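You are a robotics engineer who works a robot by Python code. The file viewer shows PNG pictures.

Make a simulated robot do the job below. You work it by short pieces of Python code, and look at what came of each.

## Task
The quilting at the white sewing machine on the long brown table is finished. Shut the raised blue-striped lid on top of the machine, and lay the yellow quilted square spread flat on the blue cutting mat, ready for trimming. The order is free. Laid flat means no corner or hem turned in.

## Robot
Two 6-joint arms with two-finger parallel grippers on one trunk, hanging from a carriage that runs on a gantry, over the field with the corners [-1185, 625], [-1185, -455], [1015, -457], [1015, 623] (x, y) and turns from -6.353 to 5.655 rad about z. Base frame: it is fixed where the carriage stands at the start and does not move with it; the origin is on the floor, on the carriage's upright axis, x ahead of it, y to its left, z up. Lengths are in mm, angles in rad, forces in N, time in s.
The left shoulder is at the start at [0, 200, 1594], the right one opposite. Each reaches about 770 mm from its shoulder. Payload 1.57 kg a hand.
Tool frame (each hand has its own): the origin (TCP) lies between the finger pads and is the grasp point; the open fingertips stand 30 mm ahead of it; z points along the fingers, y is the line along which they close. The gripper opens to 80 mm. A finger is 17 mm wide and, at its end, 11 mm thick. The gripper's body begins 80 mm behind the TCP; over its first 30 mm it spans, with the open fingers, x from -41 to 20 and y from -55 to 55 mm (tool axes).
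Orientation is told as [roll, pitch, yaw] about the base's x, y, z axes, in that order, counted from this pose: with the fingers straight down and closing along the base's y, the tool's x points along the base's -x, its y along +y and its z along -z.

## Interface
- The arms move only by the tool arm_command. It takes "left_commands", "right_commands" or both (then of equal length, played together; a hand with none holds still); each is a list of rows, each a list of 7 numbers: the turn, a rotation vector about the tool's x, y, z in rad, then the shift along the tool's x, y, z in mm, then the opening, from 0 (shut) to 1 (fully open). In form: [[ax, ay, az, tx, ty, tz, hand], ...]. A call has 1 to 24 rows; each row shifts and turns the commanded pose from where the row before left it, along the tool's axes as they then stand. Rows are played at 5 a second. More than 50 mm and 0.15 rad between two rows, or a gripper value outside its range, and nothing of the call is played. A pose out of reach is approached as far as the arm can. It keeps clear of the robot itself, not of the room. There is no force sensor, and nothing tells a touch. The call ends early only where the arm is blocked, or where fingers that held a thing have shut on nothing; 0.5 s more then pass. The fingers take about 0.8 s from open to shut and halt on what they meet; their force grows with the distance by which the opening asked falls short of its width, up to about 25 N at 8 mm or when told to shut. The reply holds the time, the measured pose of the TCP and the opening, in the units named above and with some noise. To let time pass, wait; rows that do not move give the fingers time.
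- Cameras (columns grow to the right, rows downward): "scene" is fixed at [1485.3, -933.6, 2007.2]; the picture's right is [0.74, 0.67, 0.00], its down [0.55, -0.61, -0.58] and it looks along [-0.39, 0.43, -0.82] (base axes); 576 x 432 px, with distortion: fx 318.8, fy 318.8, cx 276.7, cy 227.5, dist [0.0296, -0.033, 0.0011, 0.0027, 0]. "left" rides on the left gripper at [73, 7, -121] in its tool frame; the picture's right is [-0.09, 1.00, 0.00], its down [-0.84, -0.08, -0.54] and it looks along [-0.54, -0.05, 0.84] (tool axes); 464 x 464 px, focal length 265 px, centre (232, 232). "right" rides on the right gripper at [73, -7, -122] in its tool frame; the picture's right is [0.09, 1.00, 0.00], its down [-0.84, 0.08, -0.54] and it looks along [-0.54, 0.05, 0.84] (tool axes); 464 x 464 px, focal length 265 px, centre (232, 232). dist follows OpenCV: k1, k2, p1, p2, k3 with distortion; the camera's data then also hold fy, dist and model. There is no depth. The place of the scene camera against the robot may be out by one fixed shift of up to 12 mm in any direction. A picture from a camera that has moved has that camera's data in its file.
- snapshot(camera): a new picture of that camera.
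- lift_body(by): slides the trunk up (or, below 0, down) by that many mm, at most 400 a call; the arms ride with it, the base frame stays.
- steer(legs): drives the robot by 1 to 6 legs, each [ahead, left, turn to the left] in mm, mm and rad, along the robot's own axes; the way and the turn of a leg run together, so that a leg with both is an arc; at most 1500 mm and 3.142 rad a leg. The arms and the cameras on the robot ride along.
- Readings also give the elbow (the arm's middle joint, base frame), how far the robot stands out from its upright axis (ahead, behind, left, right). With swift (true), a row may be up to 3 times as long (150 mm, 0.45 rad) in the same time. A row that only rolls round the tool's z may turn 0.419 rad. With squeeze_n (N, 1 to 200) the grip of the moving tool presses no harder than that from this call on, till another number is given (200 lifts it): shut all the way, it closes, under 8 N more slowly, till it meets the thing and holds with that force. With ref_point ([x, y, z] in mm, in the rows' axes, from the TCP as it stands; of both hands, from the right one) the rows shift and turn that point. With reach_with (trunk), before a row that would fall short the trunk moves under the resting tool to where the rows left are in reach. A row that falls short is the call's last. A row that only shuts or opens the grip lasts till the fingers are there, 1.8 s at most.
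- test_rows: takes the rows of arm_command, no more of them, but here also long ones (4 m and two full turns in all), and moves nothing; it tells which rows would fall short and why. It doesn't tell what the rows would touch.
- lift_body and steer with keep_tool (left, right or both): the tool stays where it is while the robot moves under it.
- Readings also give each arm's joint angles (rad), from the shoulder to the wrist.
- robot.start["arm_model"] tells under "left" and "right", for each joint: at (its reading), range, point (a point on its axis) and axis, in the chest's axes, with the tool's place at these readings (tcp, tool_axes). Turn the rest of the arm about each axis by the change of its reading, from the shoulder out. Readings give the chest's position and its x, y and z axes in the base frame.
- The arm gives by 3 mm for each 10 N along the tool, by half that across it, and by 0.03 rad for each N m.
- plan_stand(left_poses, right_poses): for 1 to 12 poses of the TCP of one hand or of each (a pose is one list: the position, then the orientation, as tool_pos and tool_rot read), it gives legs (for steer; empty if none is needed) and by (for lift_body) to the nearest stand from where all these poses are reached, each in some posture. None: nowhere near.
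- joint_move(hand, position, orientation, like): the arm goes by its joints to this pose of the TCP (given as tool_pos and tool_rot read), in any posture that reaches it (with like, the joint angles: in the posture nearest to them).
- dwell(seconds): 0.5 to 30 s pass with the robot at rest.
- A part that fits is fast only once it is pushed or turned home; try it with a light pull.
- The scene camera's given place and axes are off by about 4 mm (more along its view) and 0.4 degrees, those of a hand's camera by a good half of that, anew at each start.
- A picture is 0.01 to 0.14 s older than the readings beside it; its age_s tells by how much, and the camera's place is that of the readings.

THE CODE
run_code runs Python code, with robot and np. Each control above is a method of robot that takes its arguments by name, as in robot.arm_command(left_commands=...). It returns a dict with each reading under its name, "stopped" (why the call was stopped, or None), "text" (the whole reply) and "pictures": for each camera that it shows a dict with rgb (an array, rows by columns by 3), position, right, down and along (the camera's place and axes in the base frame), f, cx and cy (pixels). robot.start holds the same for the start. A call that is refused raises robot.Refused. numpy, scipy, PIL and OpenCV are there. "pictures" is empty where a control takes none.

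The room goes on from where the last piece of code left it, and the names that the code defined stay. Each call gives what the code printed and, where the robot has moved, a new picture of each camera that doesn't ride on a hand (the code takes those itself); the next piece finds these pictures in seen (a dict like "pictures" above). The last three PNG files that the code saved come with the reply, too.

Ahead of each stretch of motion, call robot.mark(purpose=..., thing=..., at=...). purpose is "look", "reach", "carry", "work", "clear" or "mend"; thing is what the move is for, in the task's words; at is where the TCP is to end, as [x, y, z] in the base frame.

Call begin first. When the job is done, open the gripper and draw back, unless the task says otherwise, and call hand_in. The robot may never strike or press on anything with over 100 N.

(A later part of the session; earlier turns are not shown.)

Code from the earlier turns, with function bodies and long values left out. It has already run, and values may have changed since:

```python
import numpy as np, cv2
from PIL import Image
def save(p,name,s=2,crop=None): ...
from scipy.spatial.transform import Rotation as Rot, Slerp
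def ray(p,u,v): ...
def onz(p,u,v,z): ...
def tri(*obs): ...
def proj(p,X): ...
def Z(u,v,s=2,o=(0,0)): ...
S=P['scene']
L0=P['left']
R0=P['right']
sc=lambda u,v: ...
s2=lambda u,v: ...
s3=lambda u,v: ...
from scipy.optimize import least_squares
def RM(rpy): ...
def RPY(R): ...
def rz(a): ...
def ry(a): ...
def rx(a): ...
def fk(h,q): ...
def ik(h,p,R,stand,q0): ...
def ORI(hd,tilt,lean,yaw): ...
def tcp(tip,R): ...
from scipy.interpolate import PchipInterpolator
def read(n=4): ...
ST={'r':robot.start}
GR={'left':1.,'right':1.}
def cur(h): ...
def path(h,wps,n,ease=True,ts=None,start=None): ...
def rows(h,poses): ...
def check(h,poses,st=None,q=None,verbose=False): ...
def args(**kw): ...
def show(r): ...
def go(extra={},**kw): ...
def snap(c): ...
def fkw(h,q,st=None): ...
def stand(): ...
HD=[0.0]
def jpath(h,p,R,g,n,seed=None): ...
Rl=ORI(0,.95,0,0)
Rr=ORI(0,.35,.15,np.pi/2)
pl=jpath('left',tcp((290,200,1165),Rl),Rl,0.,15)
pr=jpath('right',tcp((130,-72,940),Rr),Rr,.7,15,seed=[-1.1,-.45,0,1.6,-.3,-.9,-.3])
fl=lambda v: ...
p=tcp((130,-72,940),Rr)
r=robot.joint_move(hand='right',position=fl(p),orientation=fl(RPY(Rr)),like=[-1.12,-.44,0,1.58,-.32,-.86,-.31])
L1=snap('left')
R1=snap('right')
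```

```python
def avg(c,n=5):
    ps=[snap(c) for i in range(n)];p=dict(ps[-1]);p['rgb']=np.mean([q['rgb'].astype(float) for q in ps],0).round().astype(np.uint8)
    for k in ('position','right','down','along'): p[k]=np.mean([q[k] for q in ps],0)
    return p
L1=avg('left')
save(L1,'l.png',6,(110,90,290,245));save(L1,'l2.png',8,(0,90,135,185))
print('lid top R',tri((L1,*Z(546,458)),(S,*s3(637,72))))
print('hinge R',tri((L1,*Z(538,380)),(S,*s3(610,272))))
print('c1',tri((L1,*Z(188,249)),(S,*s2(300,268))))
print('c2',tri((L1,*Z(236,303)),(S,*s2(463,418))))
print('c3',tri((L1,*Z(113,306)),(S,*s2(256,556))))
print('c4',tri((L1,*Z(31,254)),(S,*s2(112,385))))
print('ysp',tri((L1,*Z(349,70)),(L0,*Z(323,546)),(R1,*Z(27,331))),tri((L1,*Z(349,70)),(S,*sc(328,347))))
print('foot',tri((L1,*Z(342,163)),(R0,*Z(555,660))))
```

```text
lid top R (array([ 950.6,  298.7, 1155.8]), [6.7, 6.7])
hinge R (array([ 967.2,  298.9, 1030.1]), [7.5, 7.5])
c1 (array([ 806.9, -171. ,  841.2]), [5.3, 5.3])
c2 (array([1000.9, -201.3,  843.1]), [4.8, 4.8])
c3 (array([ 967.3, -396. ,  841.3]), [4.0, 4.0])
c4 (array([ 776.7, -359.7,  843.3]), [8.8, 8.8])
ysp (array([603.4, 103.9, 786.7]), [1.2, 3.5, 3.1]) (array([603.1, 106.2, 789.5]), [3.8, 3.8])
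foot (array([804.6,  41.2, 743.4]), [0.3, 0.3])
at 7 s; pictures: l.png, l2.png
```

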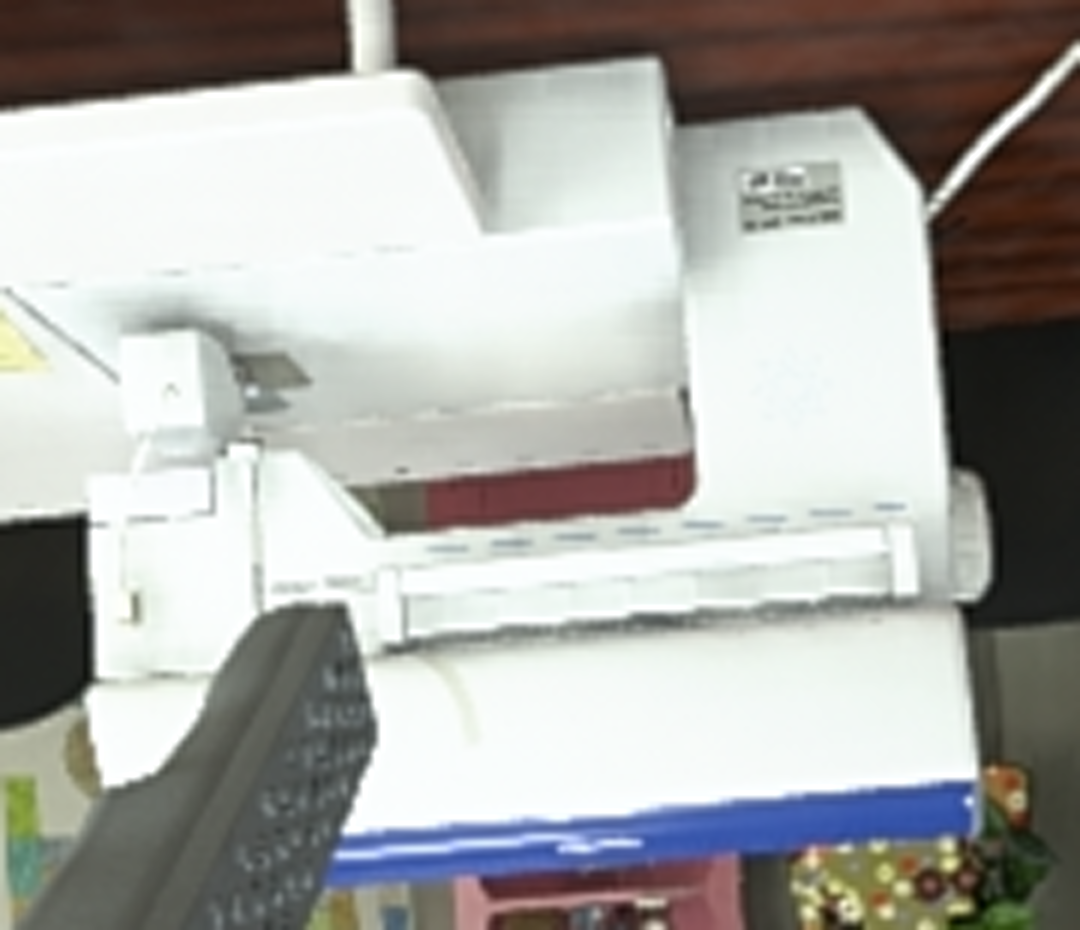

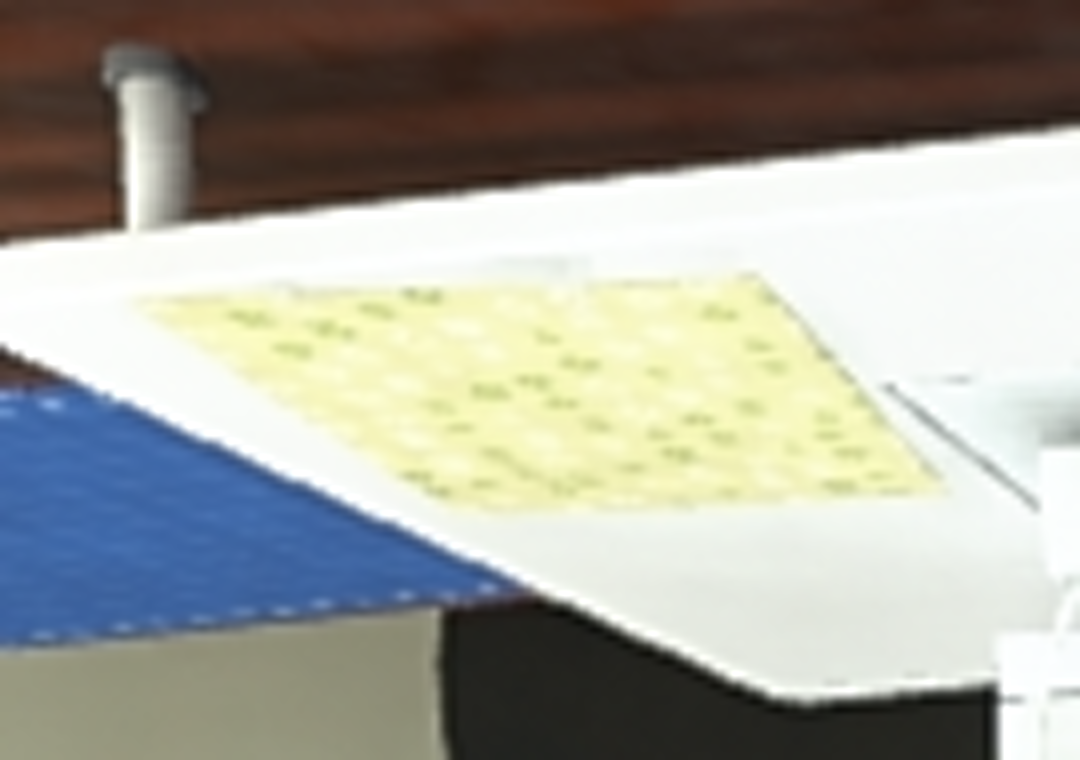

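```python
def sethd():
    a=ST['r']['chest axes'][0];HD[0]=float(np.arctan2(a[1],a[0]))
robot.mark(purpose='reach',thing='blue-striped lid',at=[825.,30.,1183.])
r=robot.steer(legs=[[560,-170,0]]);ST['r']=r;sethd();show(r);print(HD)
L2=avg('left');R2=avg('right');save(L2,'l.png');save(R2,'r.png')
```

```text
stopped: None t 10.0 base [570.0, -166.0, -0.004] chest [567.5, -171.0, 1594.0]
left [834.6, 28.3, 1182.7] [-0.001, -0.947, -0.003] gap 80.2 tip [ 858.9   28.2 1165.2] q [-0.005, -0.639, 0.0, 2.278, -0.01, -0.689, 0.012]
right [688.6, -246.5, 966.8] [-0.351, -0.14, 1.618] gap 79.9 tip [ 698.7 -242.1  938.9] q [-1.114, -0.442, 0.0, 1.58, -0.316, -0.867, -0.312]
[-0.005099955783690038]
at 10 s; pictures: scene, l.png, r.png
```

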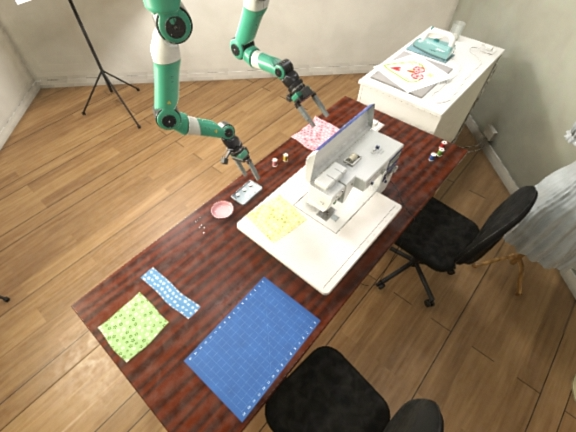

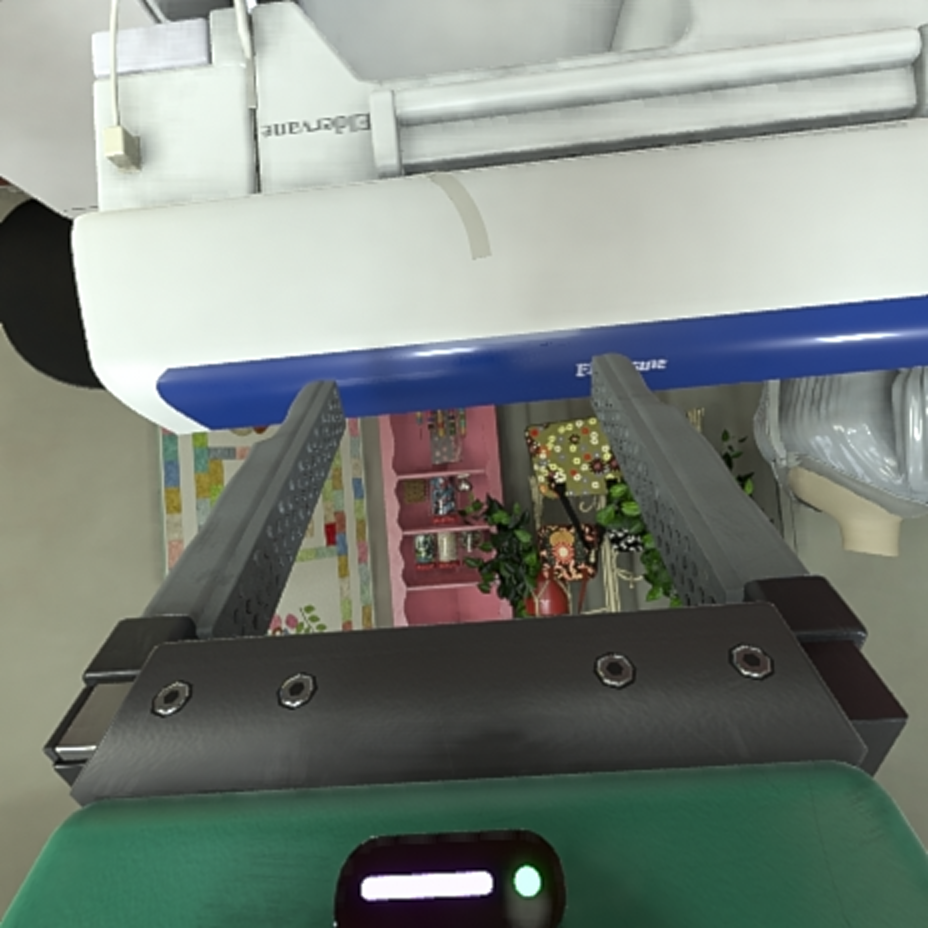

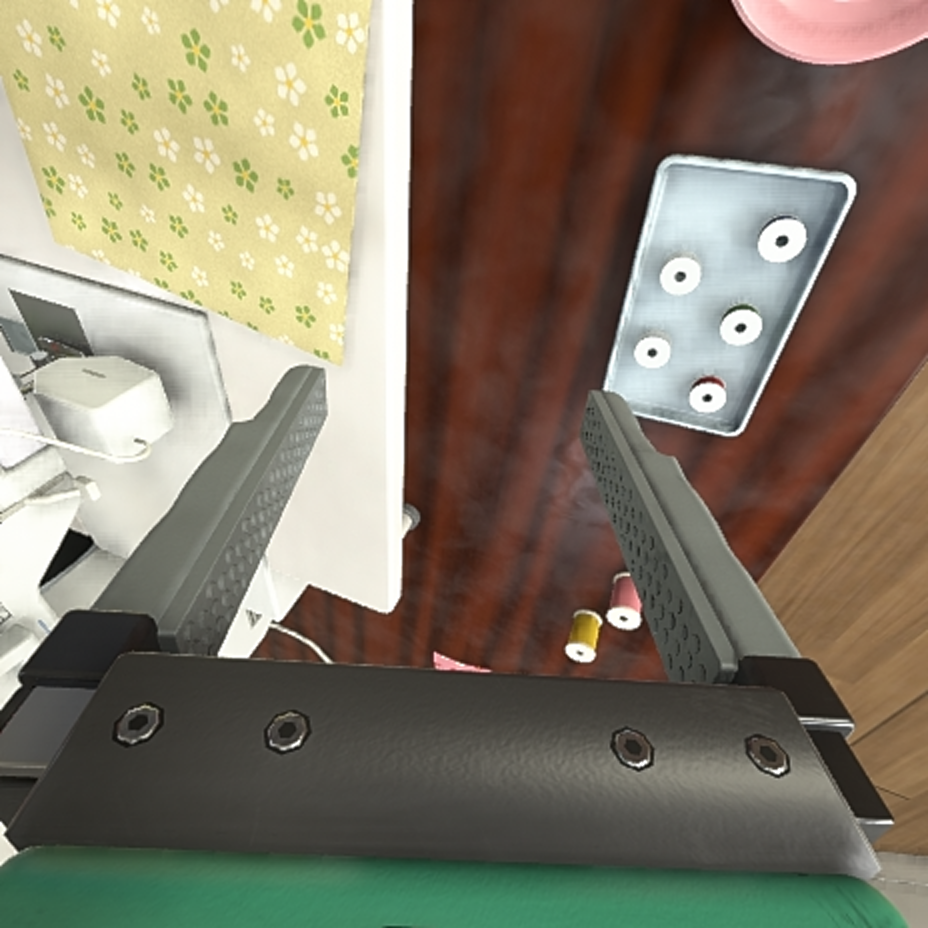

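```python
l1=lambda u,v:Z(u,v,6,(110,90)); l1b=lambda u,v:Z(u,v,8,(0,90))
print('stripe end',tri((L1,*l1(472,742)),(L2,*Z(482,258))))
print('stripe start',tri((L1,*l1(425,655)),(L2,*Z(438,174))))
print('logo',tri((L1,*l1(600,846)),(L2,*Z(621,367))))
print('lid corner',tri((L1,*l1(86,686)),(L2,*Z(78,213))))
print('plug',tri((L1,*l1(127,607)),(L2,*Z(120,148))))
print('handle',tri((L1,*l1(892,527)),(L2,*Z(919,29))))
print('blue corner top',tri((S,*s3(183,445)),(L2,*Z(203,430))))
print('hingeL',tri((S,*s3(128,708)),(L2,*Z(78,213))))
print('c1',tri((L1,*l1b(752,272)),(R2,*Z(342,366))),tri((S,*s2(300,268)),(R2,*Z(342,366))))
print('c2',tri((L1,*l1b(952,492)),(R2,*Z(56,243))),tri((S,*s2(463,418)),(R2,*Z(56,243))))
print(L2['position'])
for uv in [(470,171),(470,334),(470,406)]:
    o,d=ray(L2,*Z(*uv));print(uv,[(o+d*(x-o[0])/d[0]).round() for x in (910,920,930,940,950,960)])
S2=avg('scene');save(S2,'s.png',7,(225,70,385,245))
for h in ('left','right'):
    p,R=cur(h)
    print(h,[((proj(S2,p+R@[0,s*45,30])-[225,70]+.5)*7-.5).round() for s in (-1,1)])
```

```text
stripe end (array([ 941.6,   36.8, 1082.6]), [0.7, 0.7])
stripe start (array([ 946.6,   16.2, 1034.9]), [3.1, 3.1])
logo (array([ 944.5,   98.8, 1140.9]), [0.3, 0.3])
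lid corner (array([ 952.6, -171.8, 1033.5]), [0.6, 0.6])
plug (array([ 965.8, -154.7,  990.5]), [1.4, 1.4])
handle (array([957.7, 262.7, 983. ]), [1.3, 1.3])
blue corner top (array([ 947.8, -104.4, 1154.8]), [2.6, 2.6])
hingeL (array([ 967.3, -168.8, 1031.2]), [11.3, 11.3])
c1 (array([ 801.3, -173. ,  841.3]), [1.7, 1.7]) (array([ 807. , -165.2,  836.1]), [2.1, 2.1])
c2 (array([ 999.1, -202.2,  841.9]), [0.9, 0.9]) (array([1002.7, -198.7,  841.9]), [2.4, 2.4])
[ 693.4   34.4 1193.6]
(470, 171) [array([ 910.,   35., 1059.]), array([ 920.,   35., 1053.]), array([ 930.,   35., 1047.]), array([ 940.,   35., 1041.]), array([ 950.,   35., 1035.]), array([ 960.,   35., 1028.])]
(470, 334) [array([ 910.,   30., 1129.]), array([ 920.,   29., 1126.]), array([ 930.,   29., 1123.]), array([ 940.,   29., 1120.]), array([ 950.,   29., 1117.]), array([ 960.,   28., 1114.])]
(470, 406) [array([ 910.,   27., 1159.]), array([ 920.,   27., 1157.]), array([ 930.,   27., 1155.]), array([ 940.,   26., 1154.]), array([ 950.,   26., 1152.]), array([ 960.,   26., 1151.])]
left [array([621., 410.]), array([714., 340.])]
right [array([229., 769.]), array([142., 740.])]
at 10 s; pictures: s.png
```

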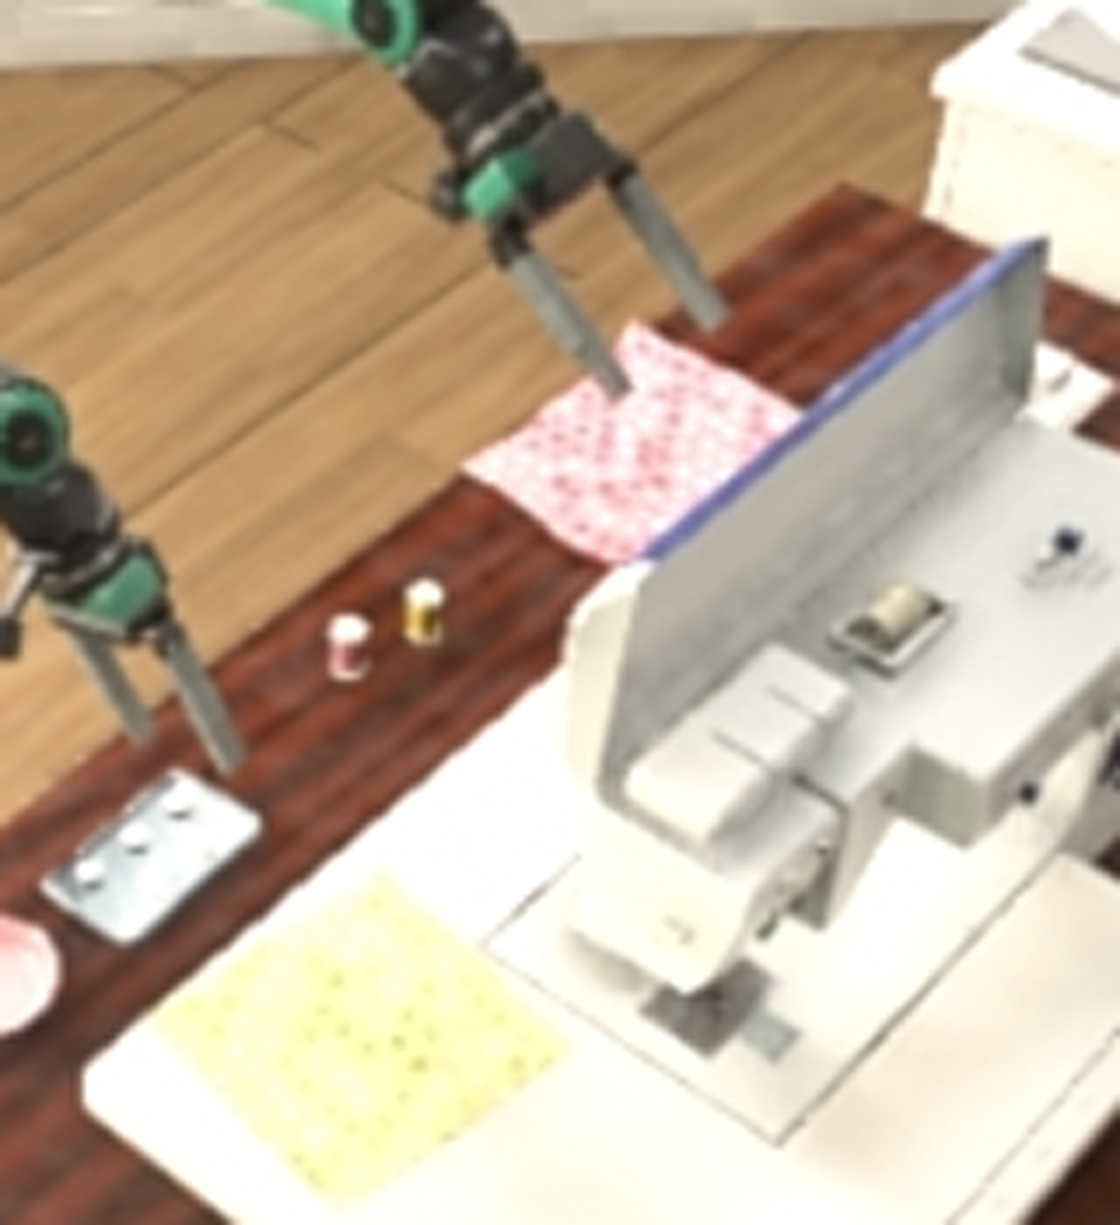

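```python
HG=np.array([975.,1028.])
def lidpose(deg,s=95,t=32,y=35):
    th=np.radians(deg);x,z=HG+s*np.array([np.cos(th),np.sin(th)])+t*np.array([-np.sin(th),np.cos(th)])
    R=ORI(0,.72+.23*min(deg,100)/100,0,0);return (tcp((x,y,z),R),R,0.)
a=path('left',[lidpose(106)],5)
b=[lidpose(d) for d in np.linspace(106,0,17)[1:]]
check('left',a+b,verbose=True)
print(robot.test_rows(**args(left=a+b))['text'])
```

```text
[ 844.   29. 1174.] [ 0.02 -0.6   0.    2.23  0.02 -0.68 -0.03] 0.0
    [ 857.   31. 1162.] [ 0.03 -0.55  0.    2.16  0.04 -0.66 -0.05] 0.0
    [ 871.   32. 1149.] [ 0.04 -0.5   0.    2.07  0.05 -0.63 -0.06] 0.0
    [ 885.   34. 1136.] [ 0.05 -0.45  0.    1.99  0.06 -0.6  -0.07] 0.0
    [ 894.   35. 1128.] [ 0.05 -0.41  0.    1.94  0.07 -0.58 -0.08] 0.0
    [ 904.   35. 1134.] [ 0.05 -0.38  0.    1.95  0.06 -0.61 -0.07] 0.0
    [ 914.   35. 1139.] [ 0.04 -0.35  0.    1.95  0.05 -0.68 -0.06] 0.0
    [ 926.   35. 1143.] [ 0.04 -0.3   0.    1.95  0.04 -0.73 -0.05] 0.0
    [ 937.   35. 1146.] [ 0.04 -0.26  0.    1.94  0.04 -0.78 -0.05] 0.0
    [ 949.   35. 1147.] [ 0.04 -0.21  0.    1.92  0.03 -0.82 -0.04] 0.0
    [ 961.   35. 1147.] [ 0.03 -0.17  0.    1.89  0.03 -0.85 -0.04] 0.0
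    [ 973.   35. 1146.] [ 0.03 -0.12  0.    1.85  0.03 -0.87 -0.04] 0.0
    [ 984.   35. 1143.] [ 0.03 -0.08  0.    1.8   0.02 -0.89 -0.03] 0.0
    [ 995.   35. 1139.] [ 0.03 -0.03  0.    1.75  0.02 -0.89 -0.03] 0.0
    [1006.   35. 1134.] [ 0.03  0.01  0.    1.69  0.02 -0.89 -0.03] 0.0
    [1016.   35. 1128.] [ 0.03  0.05  0.    1.63  0.02 -0.88 -0.03] 0.0
    [1025.   35. 1120.] [ 0.03  0.09  0.    1.56  0.02 -0.87 -0.03] 0.0
    [1033.   35. 1112.] [ 0.03  0.13  0.    1.48  0.02 -0.85 -0.03] 0.0
    [1040.   35. 1103.] [ 0.03  0.16  0.    1.41  0.02 -0.82 -0.03] 0.0
    [1046.   35. 1093.] [ 0.02  0.2   0.    1.33  0.02 -0.79 -0.03] 0.0
    [1050.   35. 1083.] [ 0.02  0.23  0.    1.24  0.02 -0.76 -0.03] 0.0
left ik err [0.0, 0.0, 0.0, 0.0, 0.0, 0.0, 0.0, 0.0, 0.0, 0.0, 0.0, 0.0, 0.0, 0.0, 0.0, 0.0, 0.0, 0.0, 0.0, 0.0, 0.0] q end [ 0.02  0.23  0.    1.24  0.02 -0.76 -0.03]
left_commands 21 max rot 0.015 shift 20.0
every row is in reach
at 10 s; pictures: scene
```

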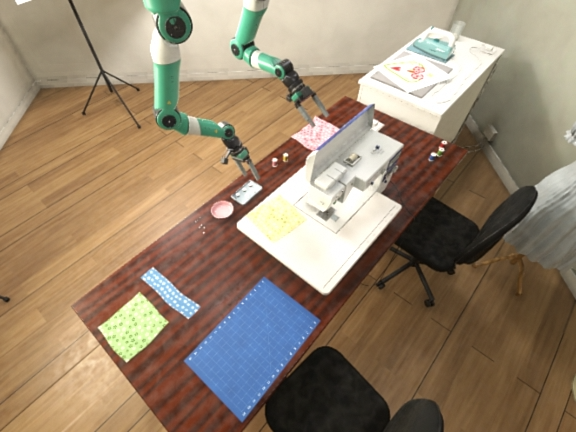

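```python
seg=a+b[:11]
robot.mark(purpose='work',thing='blue-striped lid',at=fl(seg[-1][0]))
r=go(left=seg)
L3=avg('left');S3=avg('scene');save(L3,'l.png');save(S3,'s.png',7,(280,80,420,235))
```

```text
left_commands 16 max rot 0.015 shift 20.0
stopped: None t 13.8 base [570.5, -166.1, -0.004] chest [568.0, -171.1, 1594.0]
left [1015.7, 34.1, 1127.8] [0.003, -0.805, -0.002] gap 0.1 tip [1037.3   34.1 1107. ] q [0.024, 0.047, 0.0, 1.627, 0.016, -0.871, -0.024]
right [687.9, -248.6, 967.8] [-0.353, -0.14, 1.618] gap 79.9 tip [ 698.1 -244.2  939.9] q [-1.114, -0.442, 0.0, 1.58, -0.316, -0.867, -0.311]
at 14 s; pictures: scene, l.png, s.png
```

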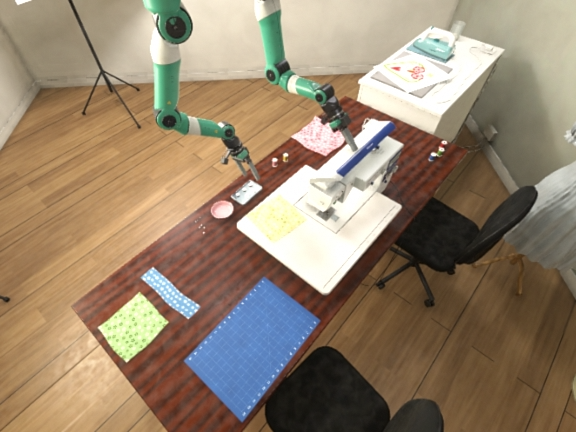

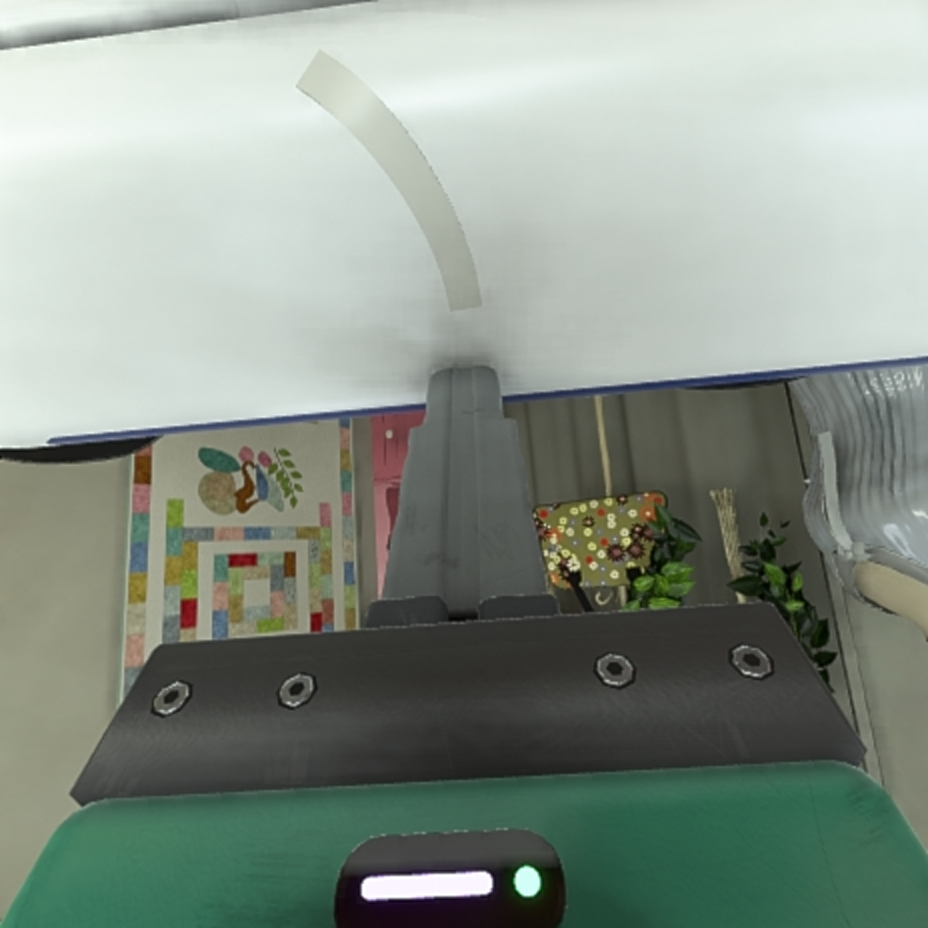

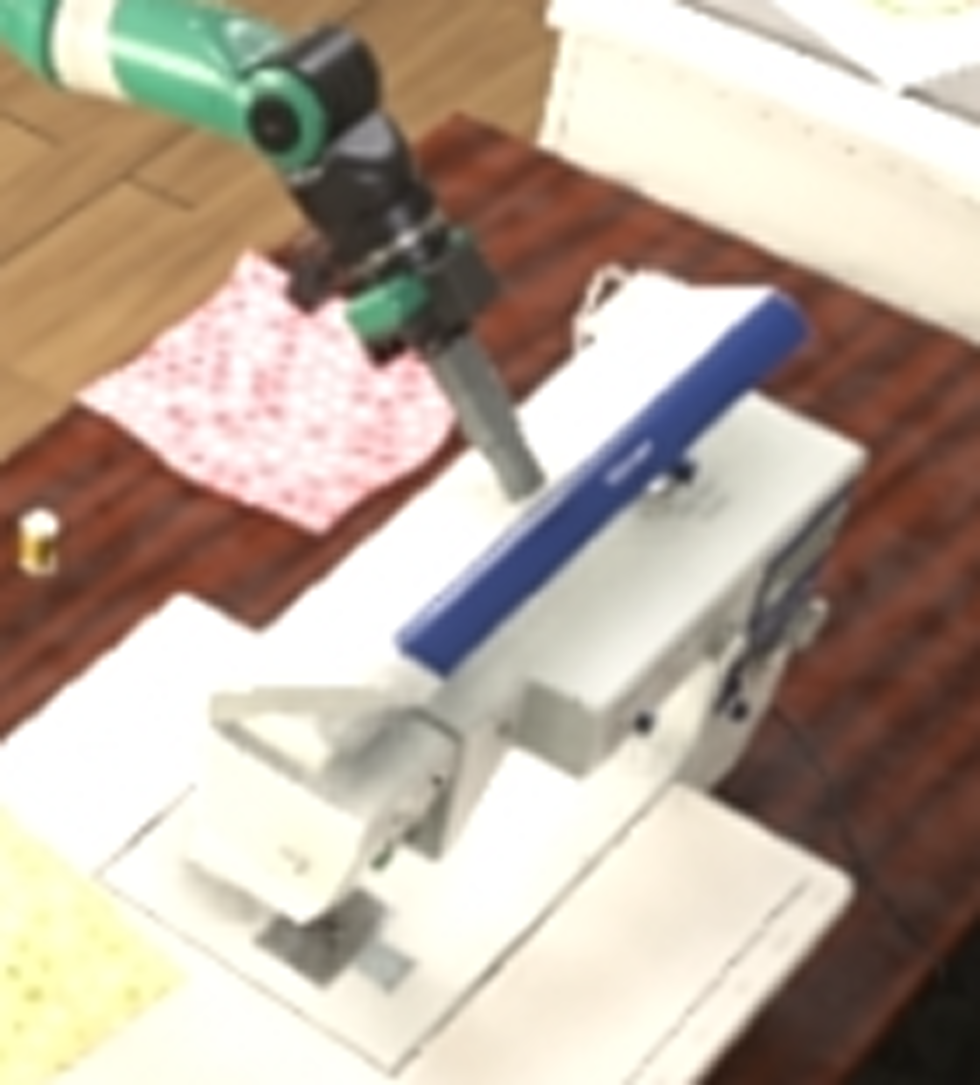

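```python
s7=lambda u,v:Z(u,v,7,(280,80))
def rot(X,hx,hz,d):
    c=np.array([hx,0,hz]);return c+ry(d)@(np.array(X)-c)
obs=[(0,L1,l1(472,742),0),(0,L2,Z(482,258),0),(0,L3,Z(466,308),1),
     (1,L2,Z(441,176),0),(1,L3,Z(308,68),1),(1,L1,l1(428,660),0),
     (2,L1,l1(600,846),0),(2,L2,Z(621,367),0),(2,S3,s7(630,462),1),
     (3,L1,l1(977,833),0),(3,S,s3(637,72),0),(3,S3,s7(810,328),1),
     (4,L2,Z(203,430),0),(4,S,s3(186,445),0),(4,S3,s7(445,678),1)]
X0=np.array([[941.6,36.8,1082.6],[946.6,16,1035],[944.5,98.8,1141],[950,298,1156],[948,-104,1155]])
def f(v):
    hx,hz,d=v[:3];sh=v[3:6];X=v[6:].reshape(-1,3);e=[]
    for i,p,uv,k in obs:
        e+=list(proj(p,rot(X[i],hx,hz,d*k)+(sh if 'dist' in p else 0))-uv)
    return np.r_[e,sh/8]
s=least_squares(f,np.r_[975,1028,1.15,0,0,0,X0.ravel()]);print(s.x[:6],np.degrees(s.x[2]));print(s.x[6:].reshape(-1,3));print(s.fun.round(1))
hx,hz,d=s.x[:3];SH=s.x[3:6];X=s.x[6:].reshape(-1,3)
th0=np.arctan2(X[3,2]-hz,X[3,0]-hx);print('open',np.degrees(th0),'now',np.degrees(th0-d))
print('tip closed',rot([1037.3,34,1107],hx,hz,th0-d))
print('deck corner',[ (onz(S3,*s7(867,455),z+SH[2])-SH).round() for z in (1020,1030,1040)])
```

```text
[ 978.795 1064.178    1.596    9.252    4.572    7.813] 91.42713034388862
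[[ 945.154   37.641 1081.507]
 [ 960.384   18.023 1029.296]
 [ 935.851   96.846 1142.355]
 [ 942.477  294.196 1151.684]
 [ 946.216 -106.456 1153.877]]
[ 0.7 -0.1  0.2 -0.  -0.2  0.  -1.6  0.2  0.3  0.   2.  -1.5 -1.   0.3  0.4 -0.1 -0.5  0.8  0.4  0.7 -0.3  0.8 -0.2 -0.1 -0.2  0.2  1.2 -0.5 -0.9 -0.7  1.2
  0.6  1. ]
open 112.540348691319 now 21.113218347430372
tip closed [1048.798   34.    1083.051]
deck corner [array([1128.,  310., 1020.]), array([1131.,  297., 1030.]), array([1135.,  285., 1040.])]
at 14 s; pictures: none, as the robot has not moved
```

```python
obs2=[o for o in obs if o[0]!=1]
def f(v):
    hx,hz,d=v[:3];sh=v[3:6];X=v[6:].reshape(-1,3);e=[]
    for i,p,uv,k in obs2:
        e+=list(proj(p,rot(X[i],hx,hz,d*k)+(sh if 'dist' in p else 0))-uv)
    e+=list(proj(S3,np.array([hx,-172,hz])+sh)-s7(214,722))
    e+=list(proj(S3,np.array([1037.3,34.1,1107])+sh)-s7(527,492))
    return np.r_[e,sh/8,(X[1]-X0[1])/100]
s=least_squares(f,np.r_[975,1028,1.15,0,0,0,X0.ravel()]);print(s.x[:6],np.degrees(s.x[2]));print(s.x[6:].reshape(-1,3));print(s.fun.round(1))
hx,hz,d=s.x[:3];SH=s.x[3:6];X=s.x[6:].reshape(-1,3)
th0=np.arctan2(X[3,2]-hz,X[3,0]-hx);print('open',np.degrees(th0),'now',np.degrees(th0-d))
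print('tip closed',rot([1037.3,34,1107],hx,hz,th0-d))
print('deck corner',[ (onz(S3,*s7(867,455),z+SH[2])-SH).round() for z in (1020,1030,1040)])
```

```text
[ 979.295 1032.637    1.228   -1.333    5.532    9.339] 70.38240928844198
[[ 938.63    37.319 1084.267]
 [ 946.6     16.    1035.   ]
 [ 941.111   97.954 1141.307]
 [ 952.56   294.499 1149.544]
 [ 955.308 -111.302 1152.378]]
[ 0.2  0.5 -0.  -0.1 -0.  -0.  -0.4 -0.   0.2  0.  -0.1  0.3  0.1  0.2 -0.3  0.8  0.5 -0.1  0.   0.1  0.2 -0.1 -0.5 -0.1  0.3  0.  -0.4 -0.  -0.2  0.7  1.2
  0.  -0.   0. ]
open 102.88085744945981 now 32.498448161017826
tip closed [1068.17   34.   1064.19]
deck corner [array([1139.,  307., 1020.]), array([1142.,  294., 1030.]), array([1146.,  282., 1040.])]
at 14 s; pictures: none, as the robot has not moved
```

```python
seg=[lidpose(d) for d in (27,20,13.5,8,4,1.5,0)]
robot.mark(purpose='work',thing='blue-striped lid',at=fl(seg[-1][0]));print(seg[-1][0],RPY(seg[-1][1]))
r=go(left=seg)
L4=avg('left');S4=avg('scene');save(L4,'l.png');save(S4,'s.png',7,(280,80,420,235))
for i in (2,3,4):
    print(i,[((proj(S4,rot(X[i],hx,hz,th0-np.radians(a))+SH)-[280,80]+.5)*7-.5).round() for a in (0,5)])
```

```text
[1050.218   35.    1082.554] [ 0.   -0.72  0.  ]
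left_commands 7 max rot 0.023 shift 12.2
stopped: stopped in row 6 (left hand): the arm was blocked; the commanded pose is now the measured one t 15.5 base [570.5, -166.1, -0.004] chest [568.0, -171.0, 1594.0]
left [1044.6, 35.9, 1095.6] [-0.006, -0.735, 0.004] gap 0.1 tip [1064.7   35.8 1073.3] q [0.026, 0.194, 0.0, 1.347, 0.024, -0.808, -0.03]
right [687.8, -248.5, 967.8] [-0.353, -0.14, 1.618] gap 79.9 tip [ 698.  -244.1  939.9] q [-1.114, -0.442, 0.0, 1.58, -0.316, -0.867, -0.312]
2 [array([641., 559.]), array([643., 545.])]
3 [array([809., 422.]), array([813., 409.])]
4 [array([447., 773.]), array([450., 760.])]
at 15 s; pictures: scene, l.png, s.png
```

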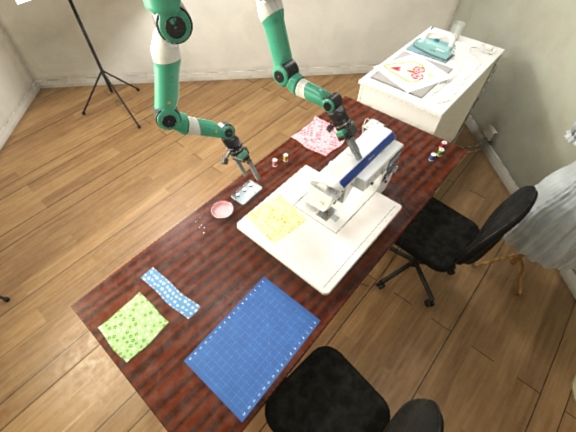

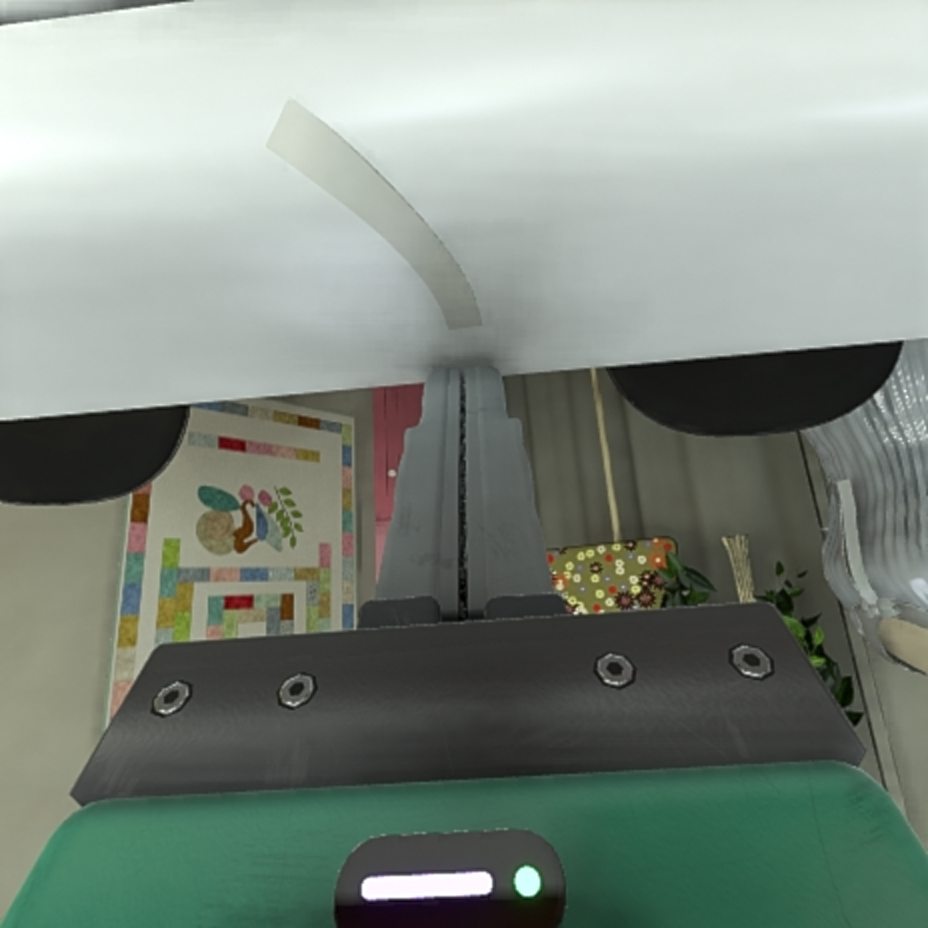

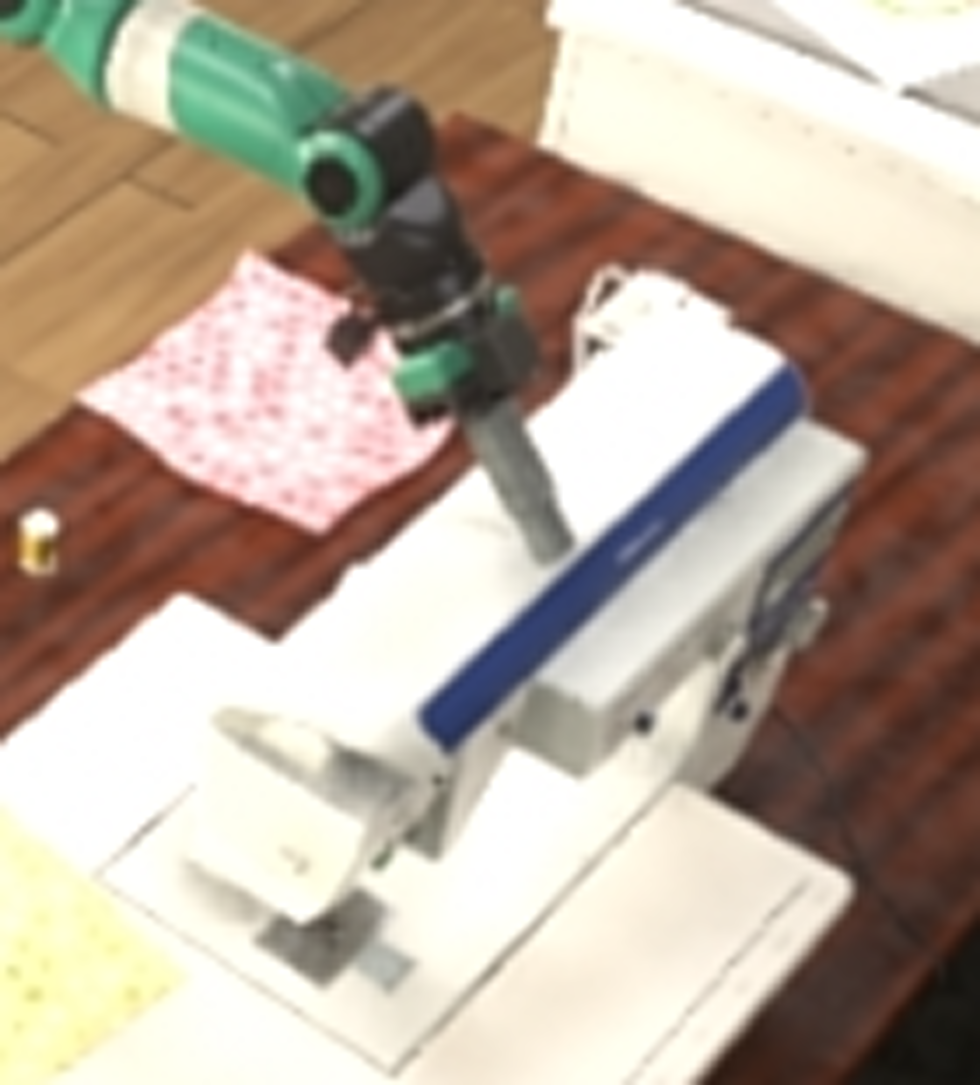

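```python
S4=avg('scene',10)
def big(p,crop,s): return cv2.resize(p['rgb'][crop[1]:crop[3],crop[0]:crop[2]],None,fx=s,fy=s,interpolation=cv2.INTER_LANCZOS4)
c=(305,160,375,220)
Image.fromarray(np.vstack([big(S2,c,10),big(S4,c,10)])).save('a.png')
c=(360,115,420,165)
Image.fromarray(np.vstack([big(S2,c,12),big(S4,c,12)])).save('b.png')
for u in (347,350,353):
    print(u);print(' open',[int(S2['rgb'][v,u,0]) for v in range(174,190)]);print(' now ',[int(S4['rgb'][v,u,0]) for v in range(174,190)])
```

```text
347
 open [213, 212, 212, 214, 218, 224, 227, 234, 232, 210, 197, 198, 199, 203, 205, 207]
 now  [104, 58, 51, 51, 50, 48, 47, 46, 45, 57, 109, 171, 191, 196, 198, 201]
350
 open [232, 235, 237, 240, 244, 241, 217, 186, 171, 177, 176, 184, 190, 193, 197, 207]
 now  [52, 52, 52, 52, 52, 50, 58, 98, 148, 177, 177, 181, 186, 189, 194, 204]
353
 open [246, 249, 247, 220, 196, 179, 169, 164, 159, 150, 146, 152, 185, 253, 255, 255]
 now  [52, 54, 53, 65, 106, 153, 176, 173, 163, 152, 144, 150, 185, 254, 255, 255]
at 15 s; pictures: a.png, b.png
```

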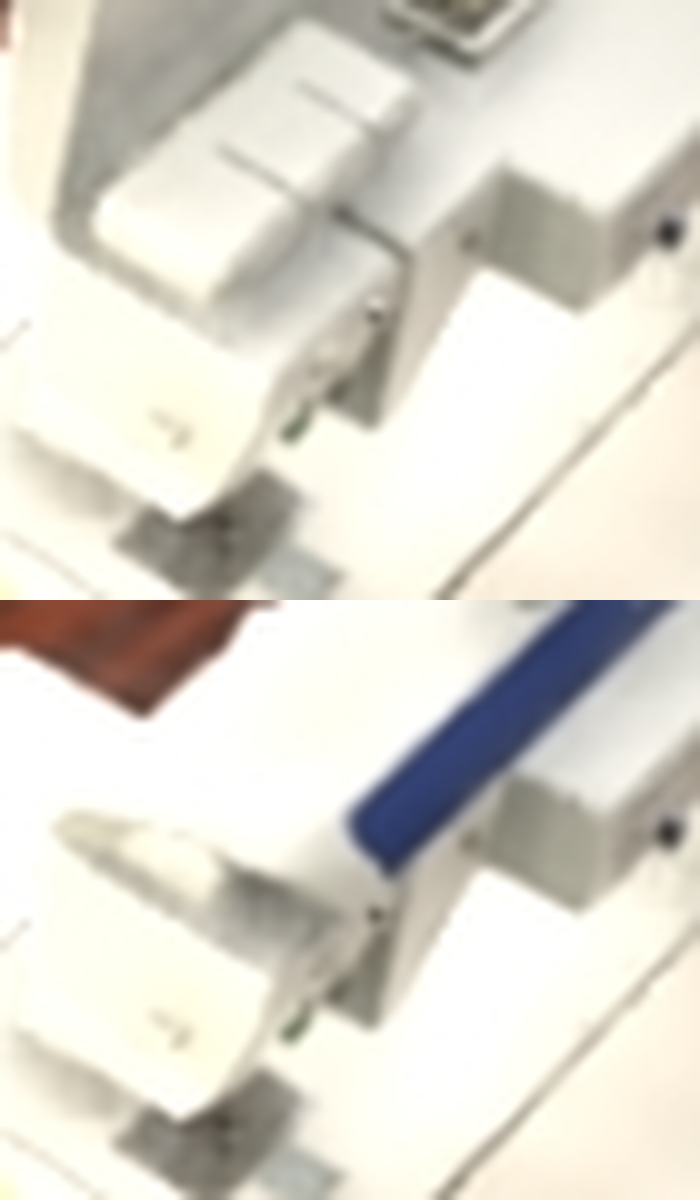

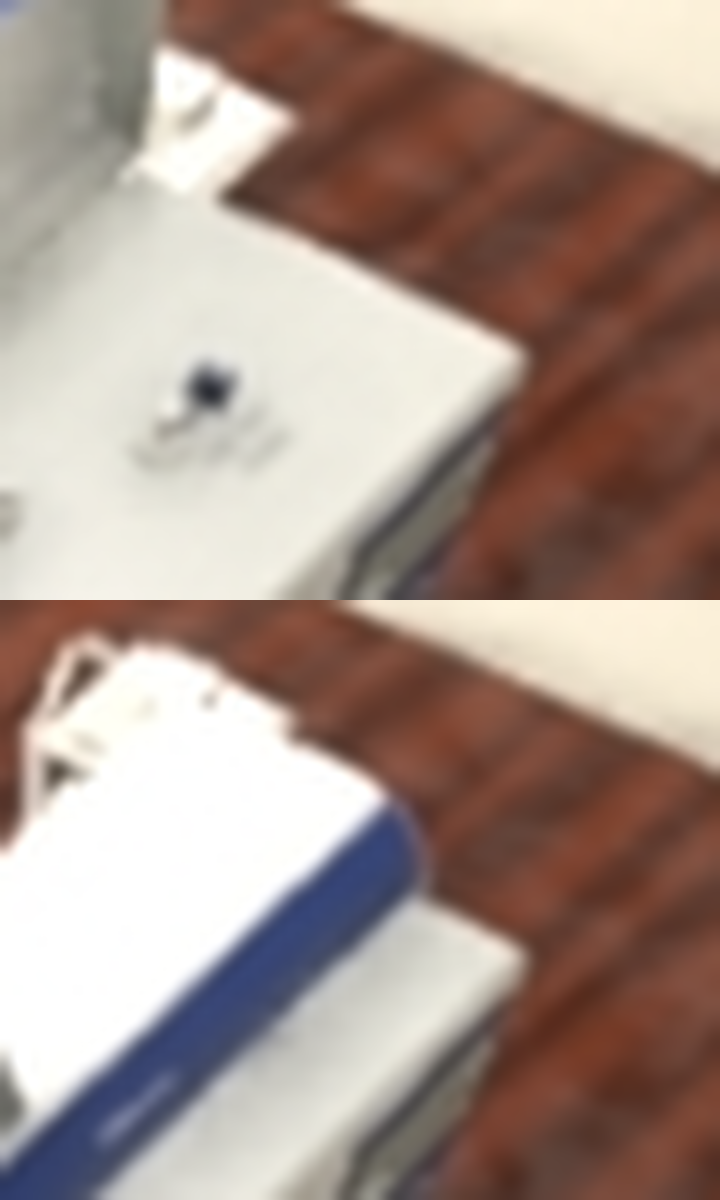

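```python
hd=-0.15;e=np.array([np.cos(hd),np.sin(hd),0]);nn=np.array([-np.sin(hd),np.cos(hd),0])
def W(tip,R,g): return (tcp(tip,R),R,g)
wl=[W((1030,25,1105),ORI(0,.82,0,-.1),.1),W((905,-70,1075),ORI(-.1,.72,-.2,-.75),.45),W((838,-200,935),ORI(hd,.35,-.2,-np.pi/2),.7)]
pl=path('left',wl,17,ts=[.17,.55,1])
q=check('left',pl,verbose=True)
for s_ in np.linspace(0,1,5):
    st=(568+134*s_,-171-87*s_,-.15*s_,1594);q,er=ik('left',pl[-1][0],pl[-1][1],st,q);print(q.round(2),round(er,1))
print(robot.test_rows(**args(left=pl))['text'])
```

```text
[1038.   35. 1104.] [ 0.03  0.16  0.    1.42  0.02 -0.83 -0.05] 0.0
    [1029.   33. 1114.] [ 0.02  0.11  0.    1.51  0.01 -0.85 -0.06] 0.0
    [1018.   29. 1123.] [ 0.01  0.06  0.    1.6   0.   -0.85 -0.08] 0.0
    [1003.   23. 1125.] [-0.   -0.    0.    1.66  0.01 -0.84 -0.13] 0.0
    [ 984.   14. 1124.] [ 0.   -0.06  0.    1.73  0.08 -0.85 -0.3 ] 0.0
    [ 959.   -1. 1120.] [-0.01 -0.13  0.    1.79  0.13 -0.86 -0.46] 0.0
    [ 933.  -19. 1114.] [-0.05 -0.2   0.    1.84  0.17 -0.86 -0.59] 0.0
    [ 908.  -39. 1107.] [-0.1  -0.26  0.    1.87  0.19 -0.86 -0.7 ] 0.0
    [ 889.  -59. 1099.] [-0.16 -0.29  0.    1.87  0.2  -0.86 -0.8 ] 0.0
    [ 875.  -78. 1088.] [-0.24 -0.29  0.    1.86  0.17 -0.88 -0.86] 0.0
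    [ 863.  -97. 1073.] [-0.33 -0.27  0.    1.81  0.13 -0.9  -0.89] 0.0
    [ 852. -116. 1055.] [-0.42 -0.24  0.    1.74  0.09 -0.9  -0.92] 0.0
    [ 844. -135. 1035.] [-0.5  -0.2   0.    1.64  0.06 -0.89 -0.94] 0.0
    [ 837. -152. 1014.] [-0.57 -0.14  0.    1.52  0.03 -0.87 -0.96] 0.0
    [ 833. -168.  994.] [-0.63 -0.08  0.    1.38  0.01 -0.84 -0.99] 0.0
    [ 830. -182.  977.] [-0.68 -0.01  0.    1.24 -0.01 -0.8  -1.01] 0.0
    [ 829. -193.  963.] [-0.71  0.06  0.    1.11 -0.02 -0.76 -1.03] 0.0
left ik err [0.0, 0.0, 0.0, 0.0, 0.0, 0.0, 0.0, 0.0, 0.0, 0.0, 0.0, 0.0, 0.0, 0.0, 0.0, 0.0, 0.0] q end [-0.71  0.06  0.    1.11 -0.02 -0.76 -1.03]
[-0.71  0.06  0.    1.1  -0.01 -0.76 -1.04] 0.0
[-0.72 -0.1   0.    1.28 -0.04 -0.78 -0.97] 0.0
[-0.76 -0.24  0.    1.41 -0.08 -0.78 -0.88] 0.0
[-0.84 -0.37  0.    1.5  -0.15 -0.75 -0.71] 0.0
[-1.06 -0.48  0.    1.56 -0.29 -0.75 -0.37] 0.0
left_commands 17 max rot 0.148 shift 32.6
every row is in reach
at 15 s; pictures: scene
```

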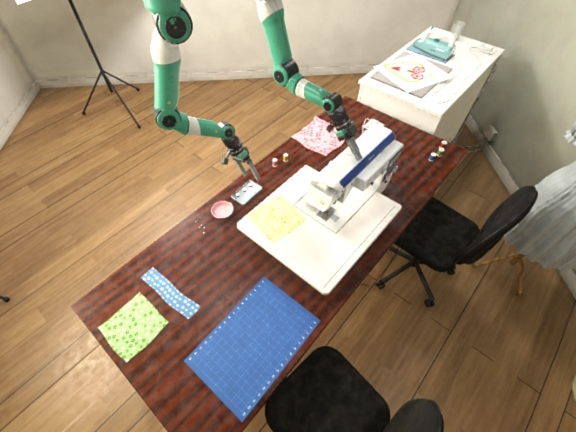

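```python
wl=[W((1030,25,1105),ORI(0,.82,0,-.1),.1),W((905,-60,1078),ORI(-.1,.72,-.2,-.75),.45),W((835,-172,942),ORI(hd,.35,-.17,-np.pi/2),.7)]
pl=path('left',wl,18,ts=[.17,.55,1]);check('left',pl)
robot.mark(purpose='reach',thing='yellow quilted square',at=fl(pl[-1][0]))
r=go(left=pl)
L5=avg('left');R5=avg('right');S5=avg('scene');save(L5,'l.png');save(R5,'r.png');save(S5,'s.png',5,(210,95,420,255))
```

```text
left ik err [0.0, 0.0, 0.0, 0.0, 0.0, 0.0, 0.0, 0.0, 0.0, 0.0, 0.0, 0.0, 0.0, 0.0, 0.0, 0.0, 0.0, 0.0] q end [-0.65 -0.02  0.    1.24 -0.02 -0.83 -1.08]
left_commands 18 max rot 0.140 shift 29.7
stopped: None t 19.6 base [570.4, -166.1, -0.004] chest [567.9, -171.0, 1594.0]
left [825.1, -165.9, 970.9] [0.354, -0.163, -1.783] gap 55.0 tip [ 834.3 -172.6  943.1] q [-0.653, -0.021, 0.0, 1.243, -0.016, -0.834, -1.087]
right [687.8, -248.4, 967.8] [-0.353, -0.14, 1.618] gap 79.9 tip [ 698.  -244.   939.9] q [-1.115, -0.442, 0.0, 1.58, -0.316, -0.867, -0.311]
at 20 s; pictures: scene, l.png, r.png, s.png
```

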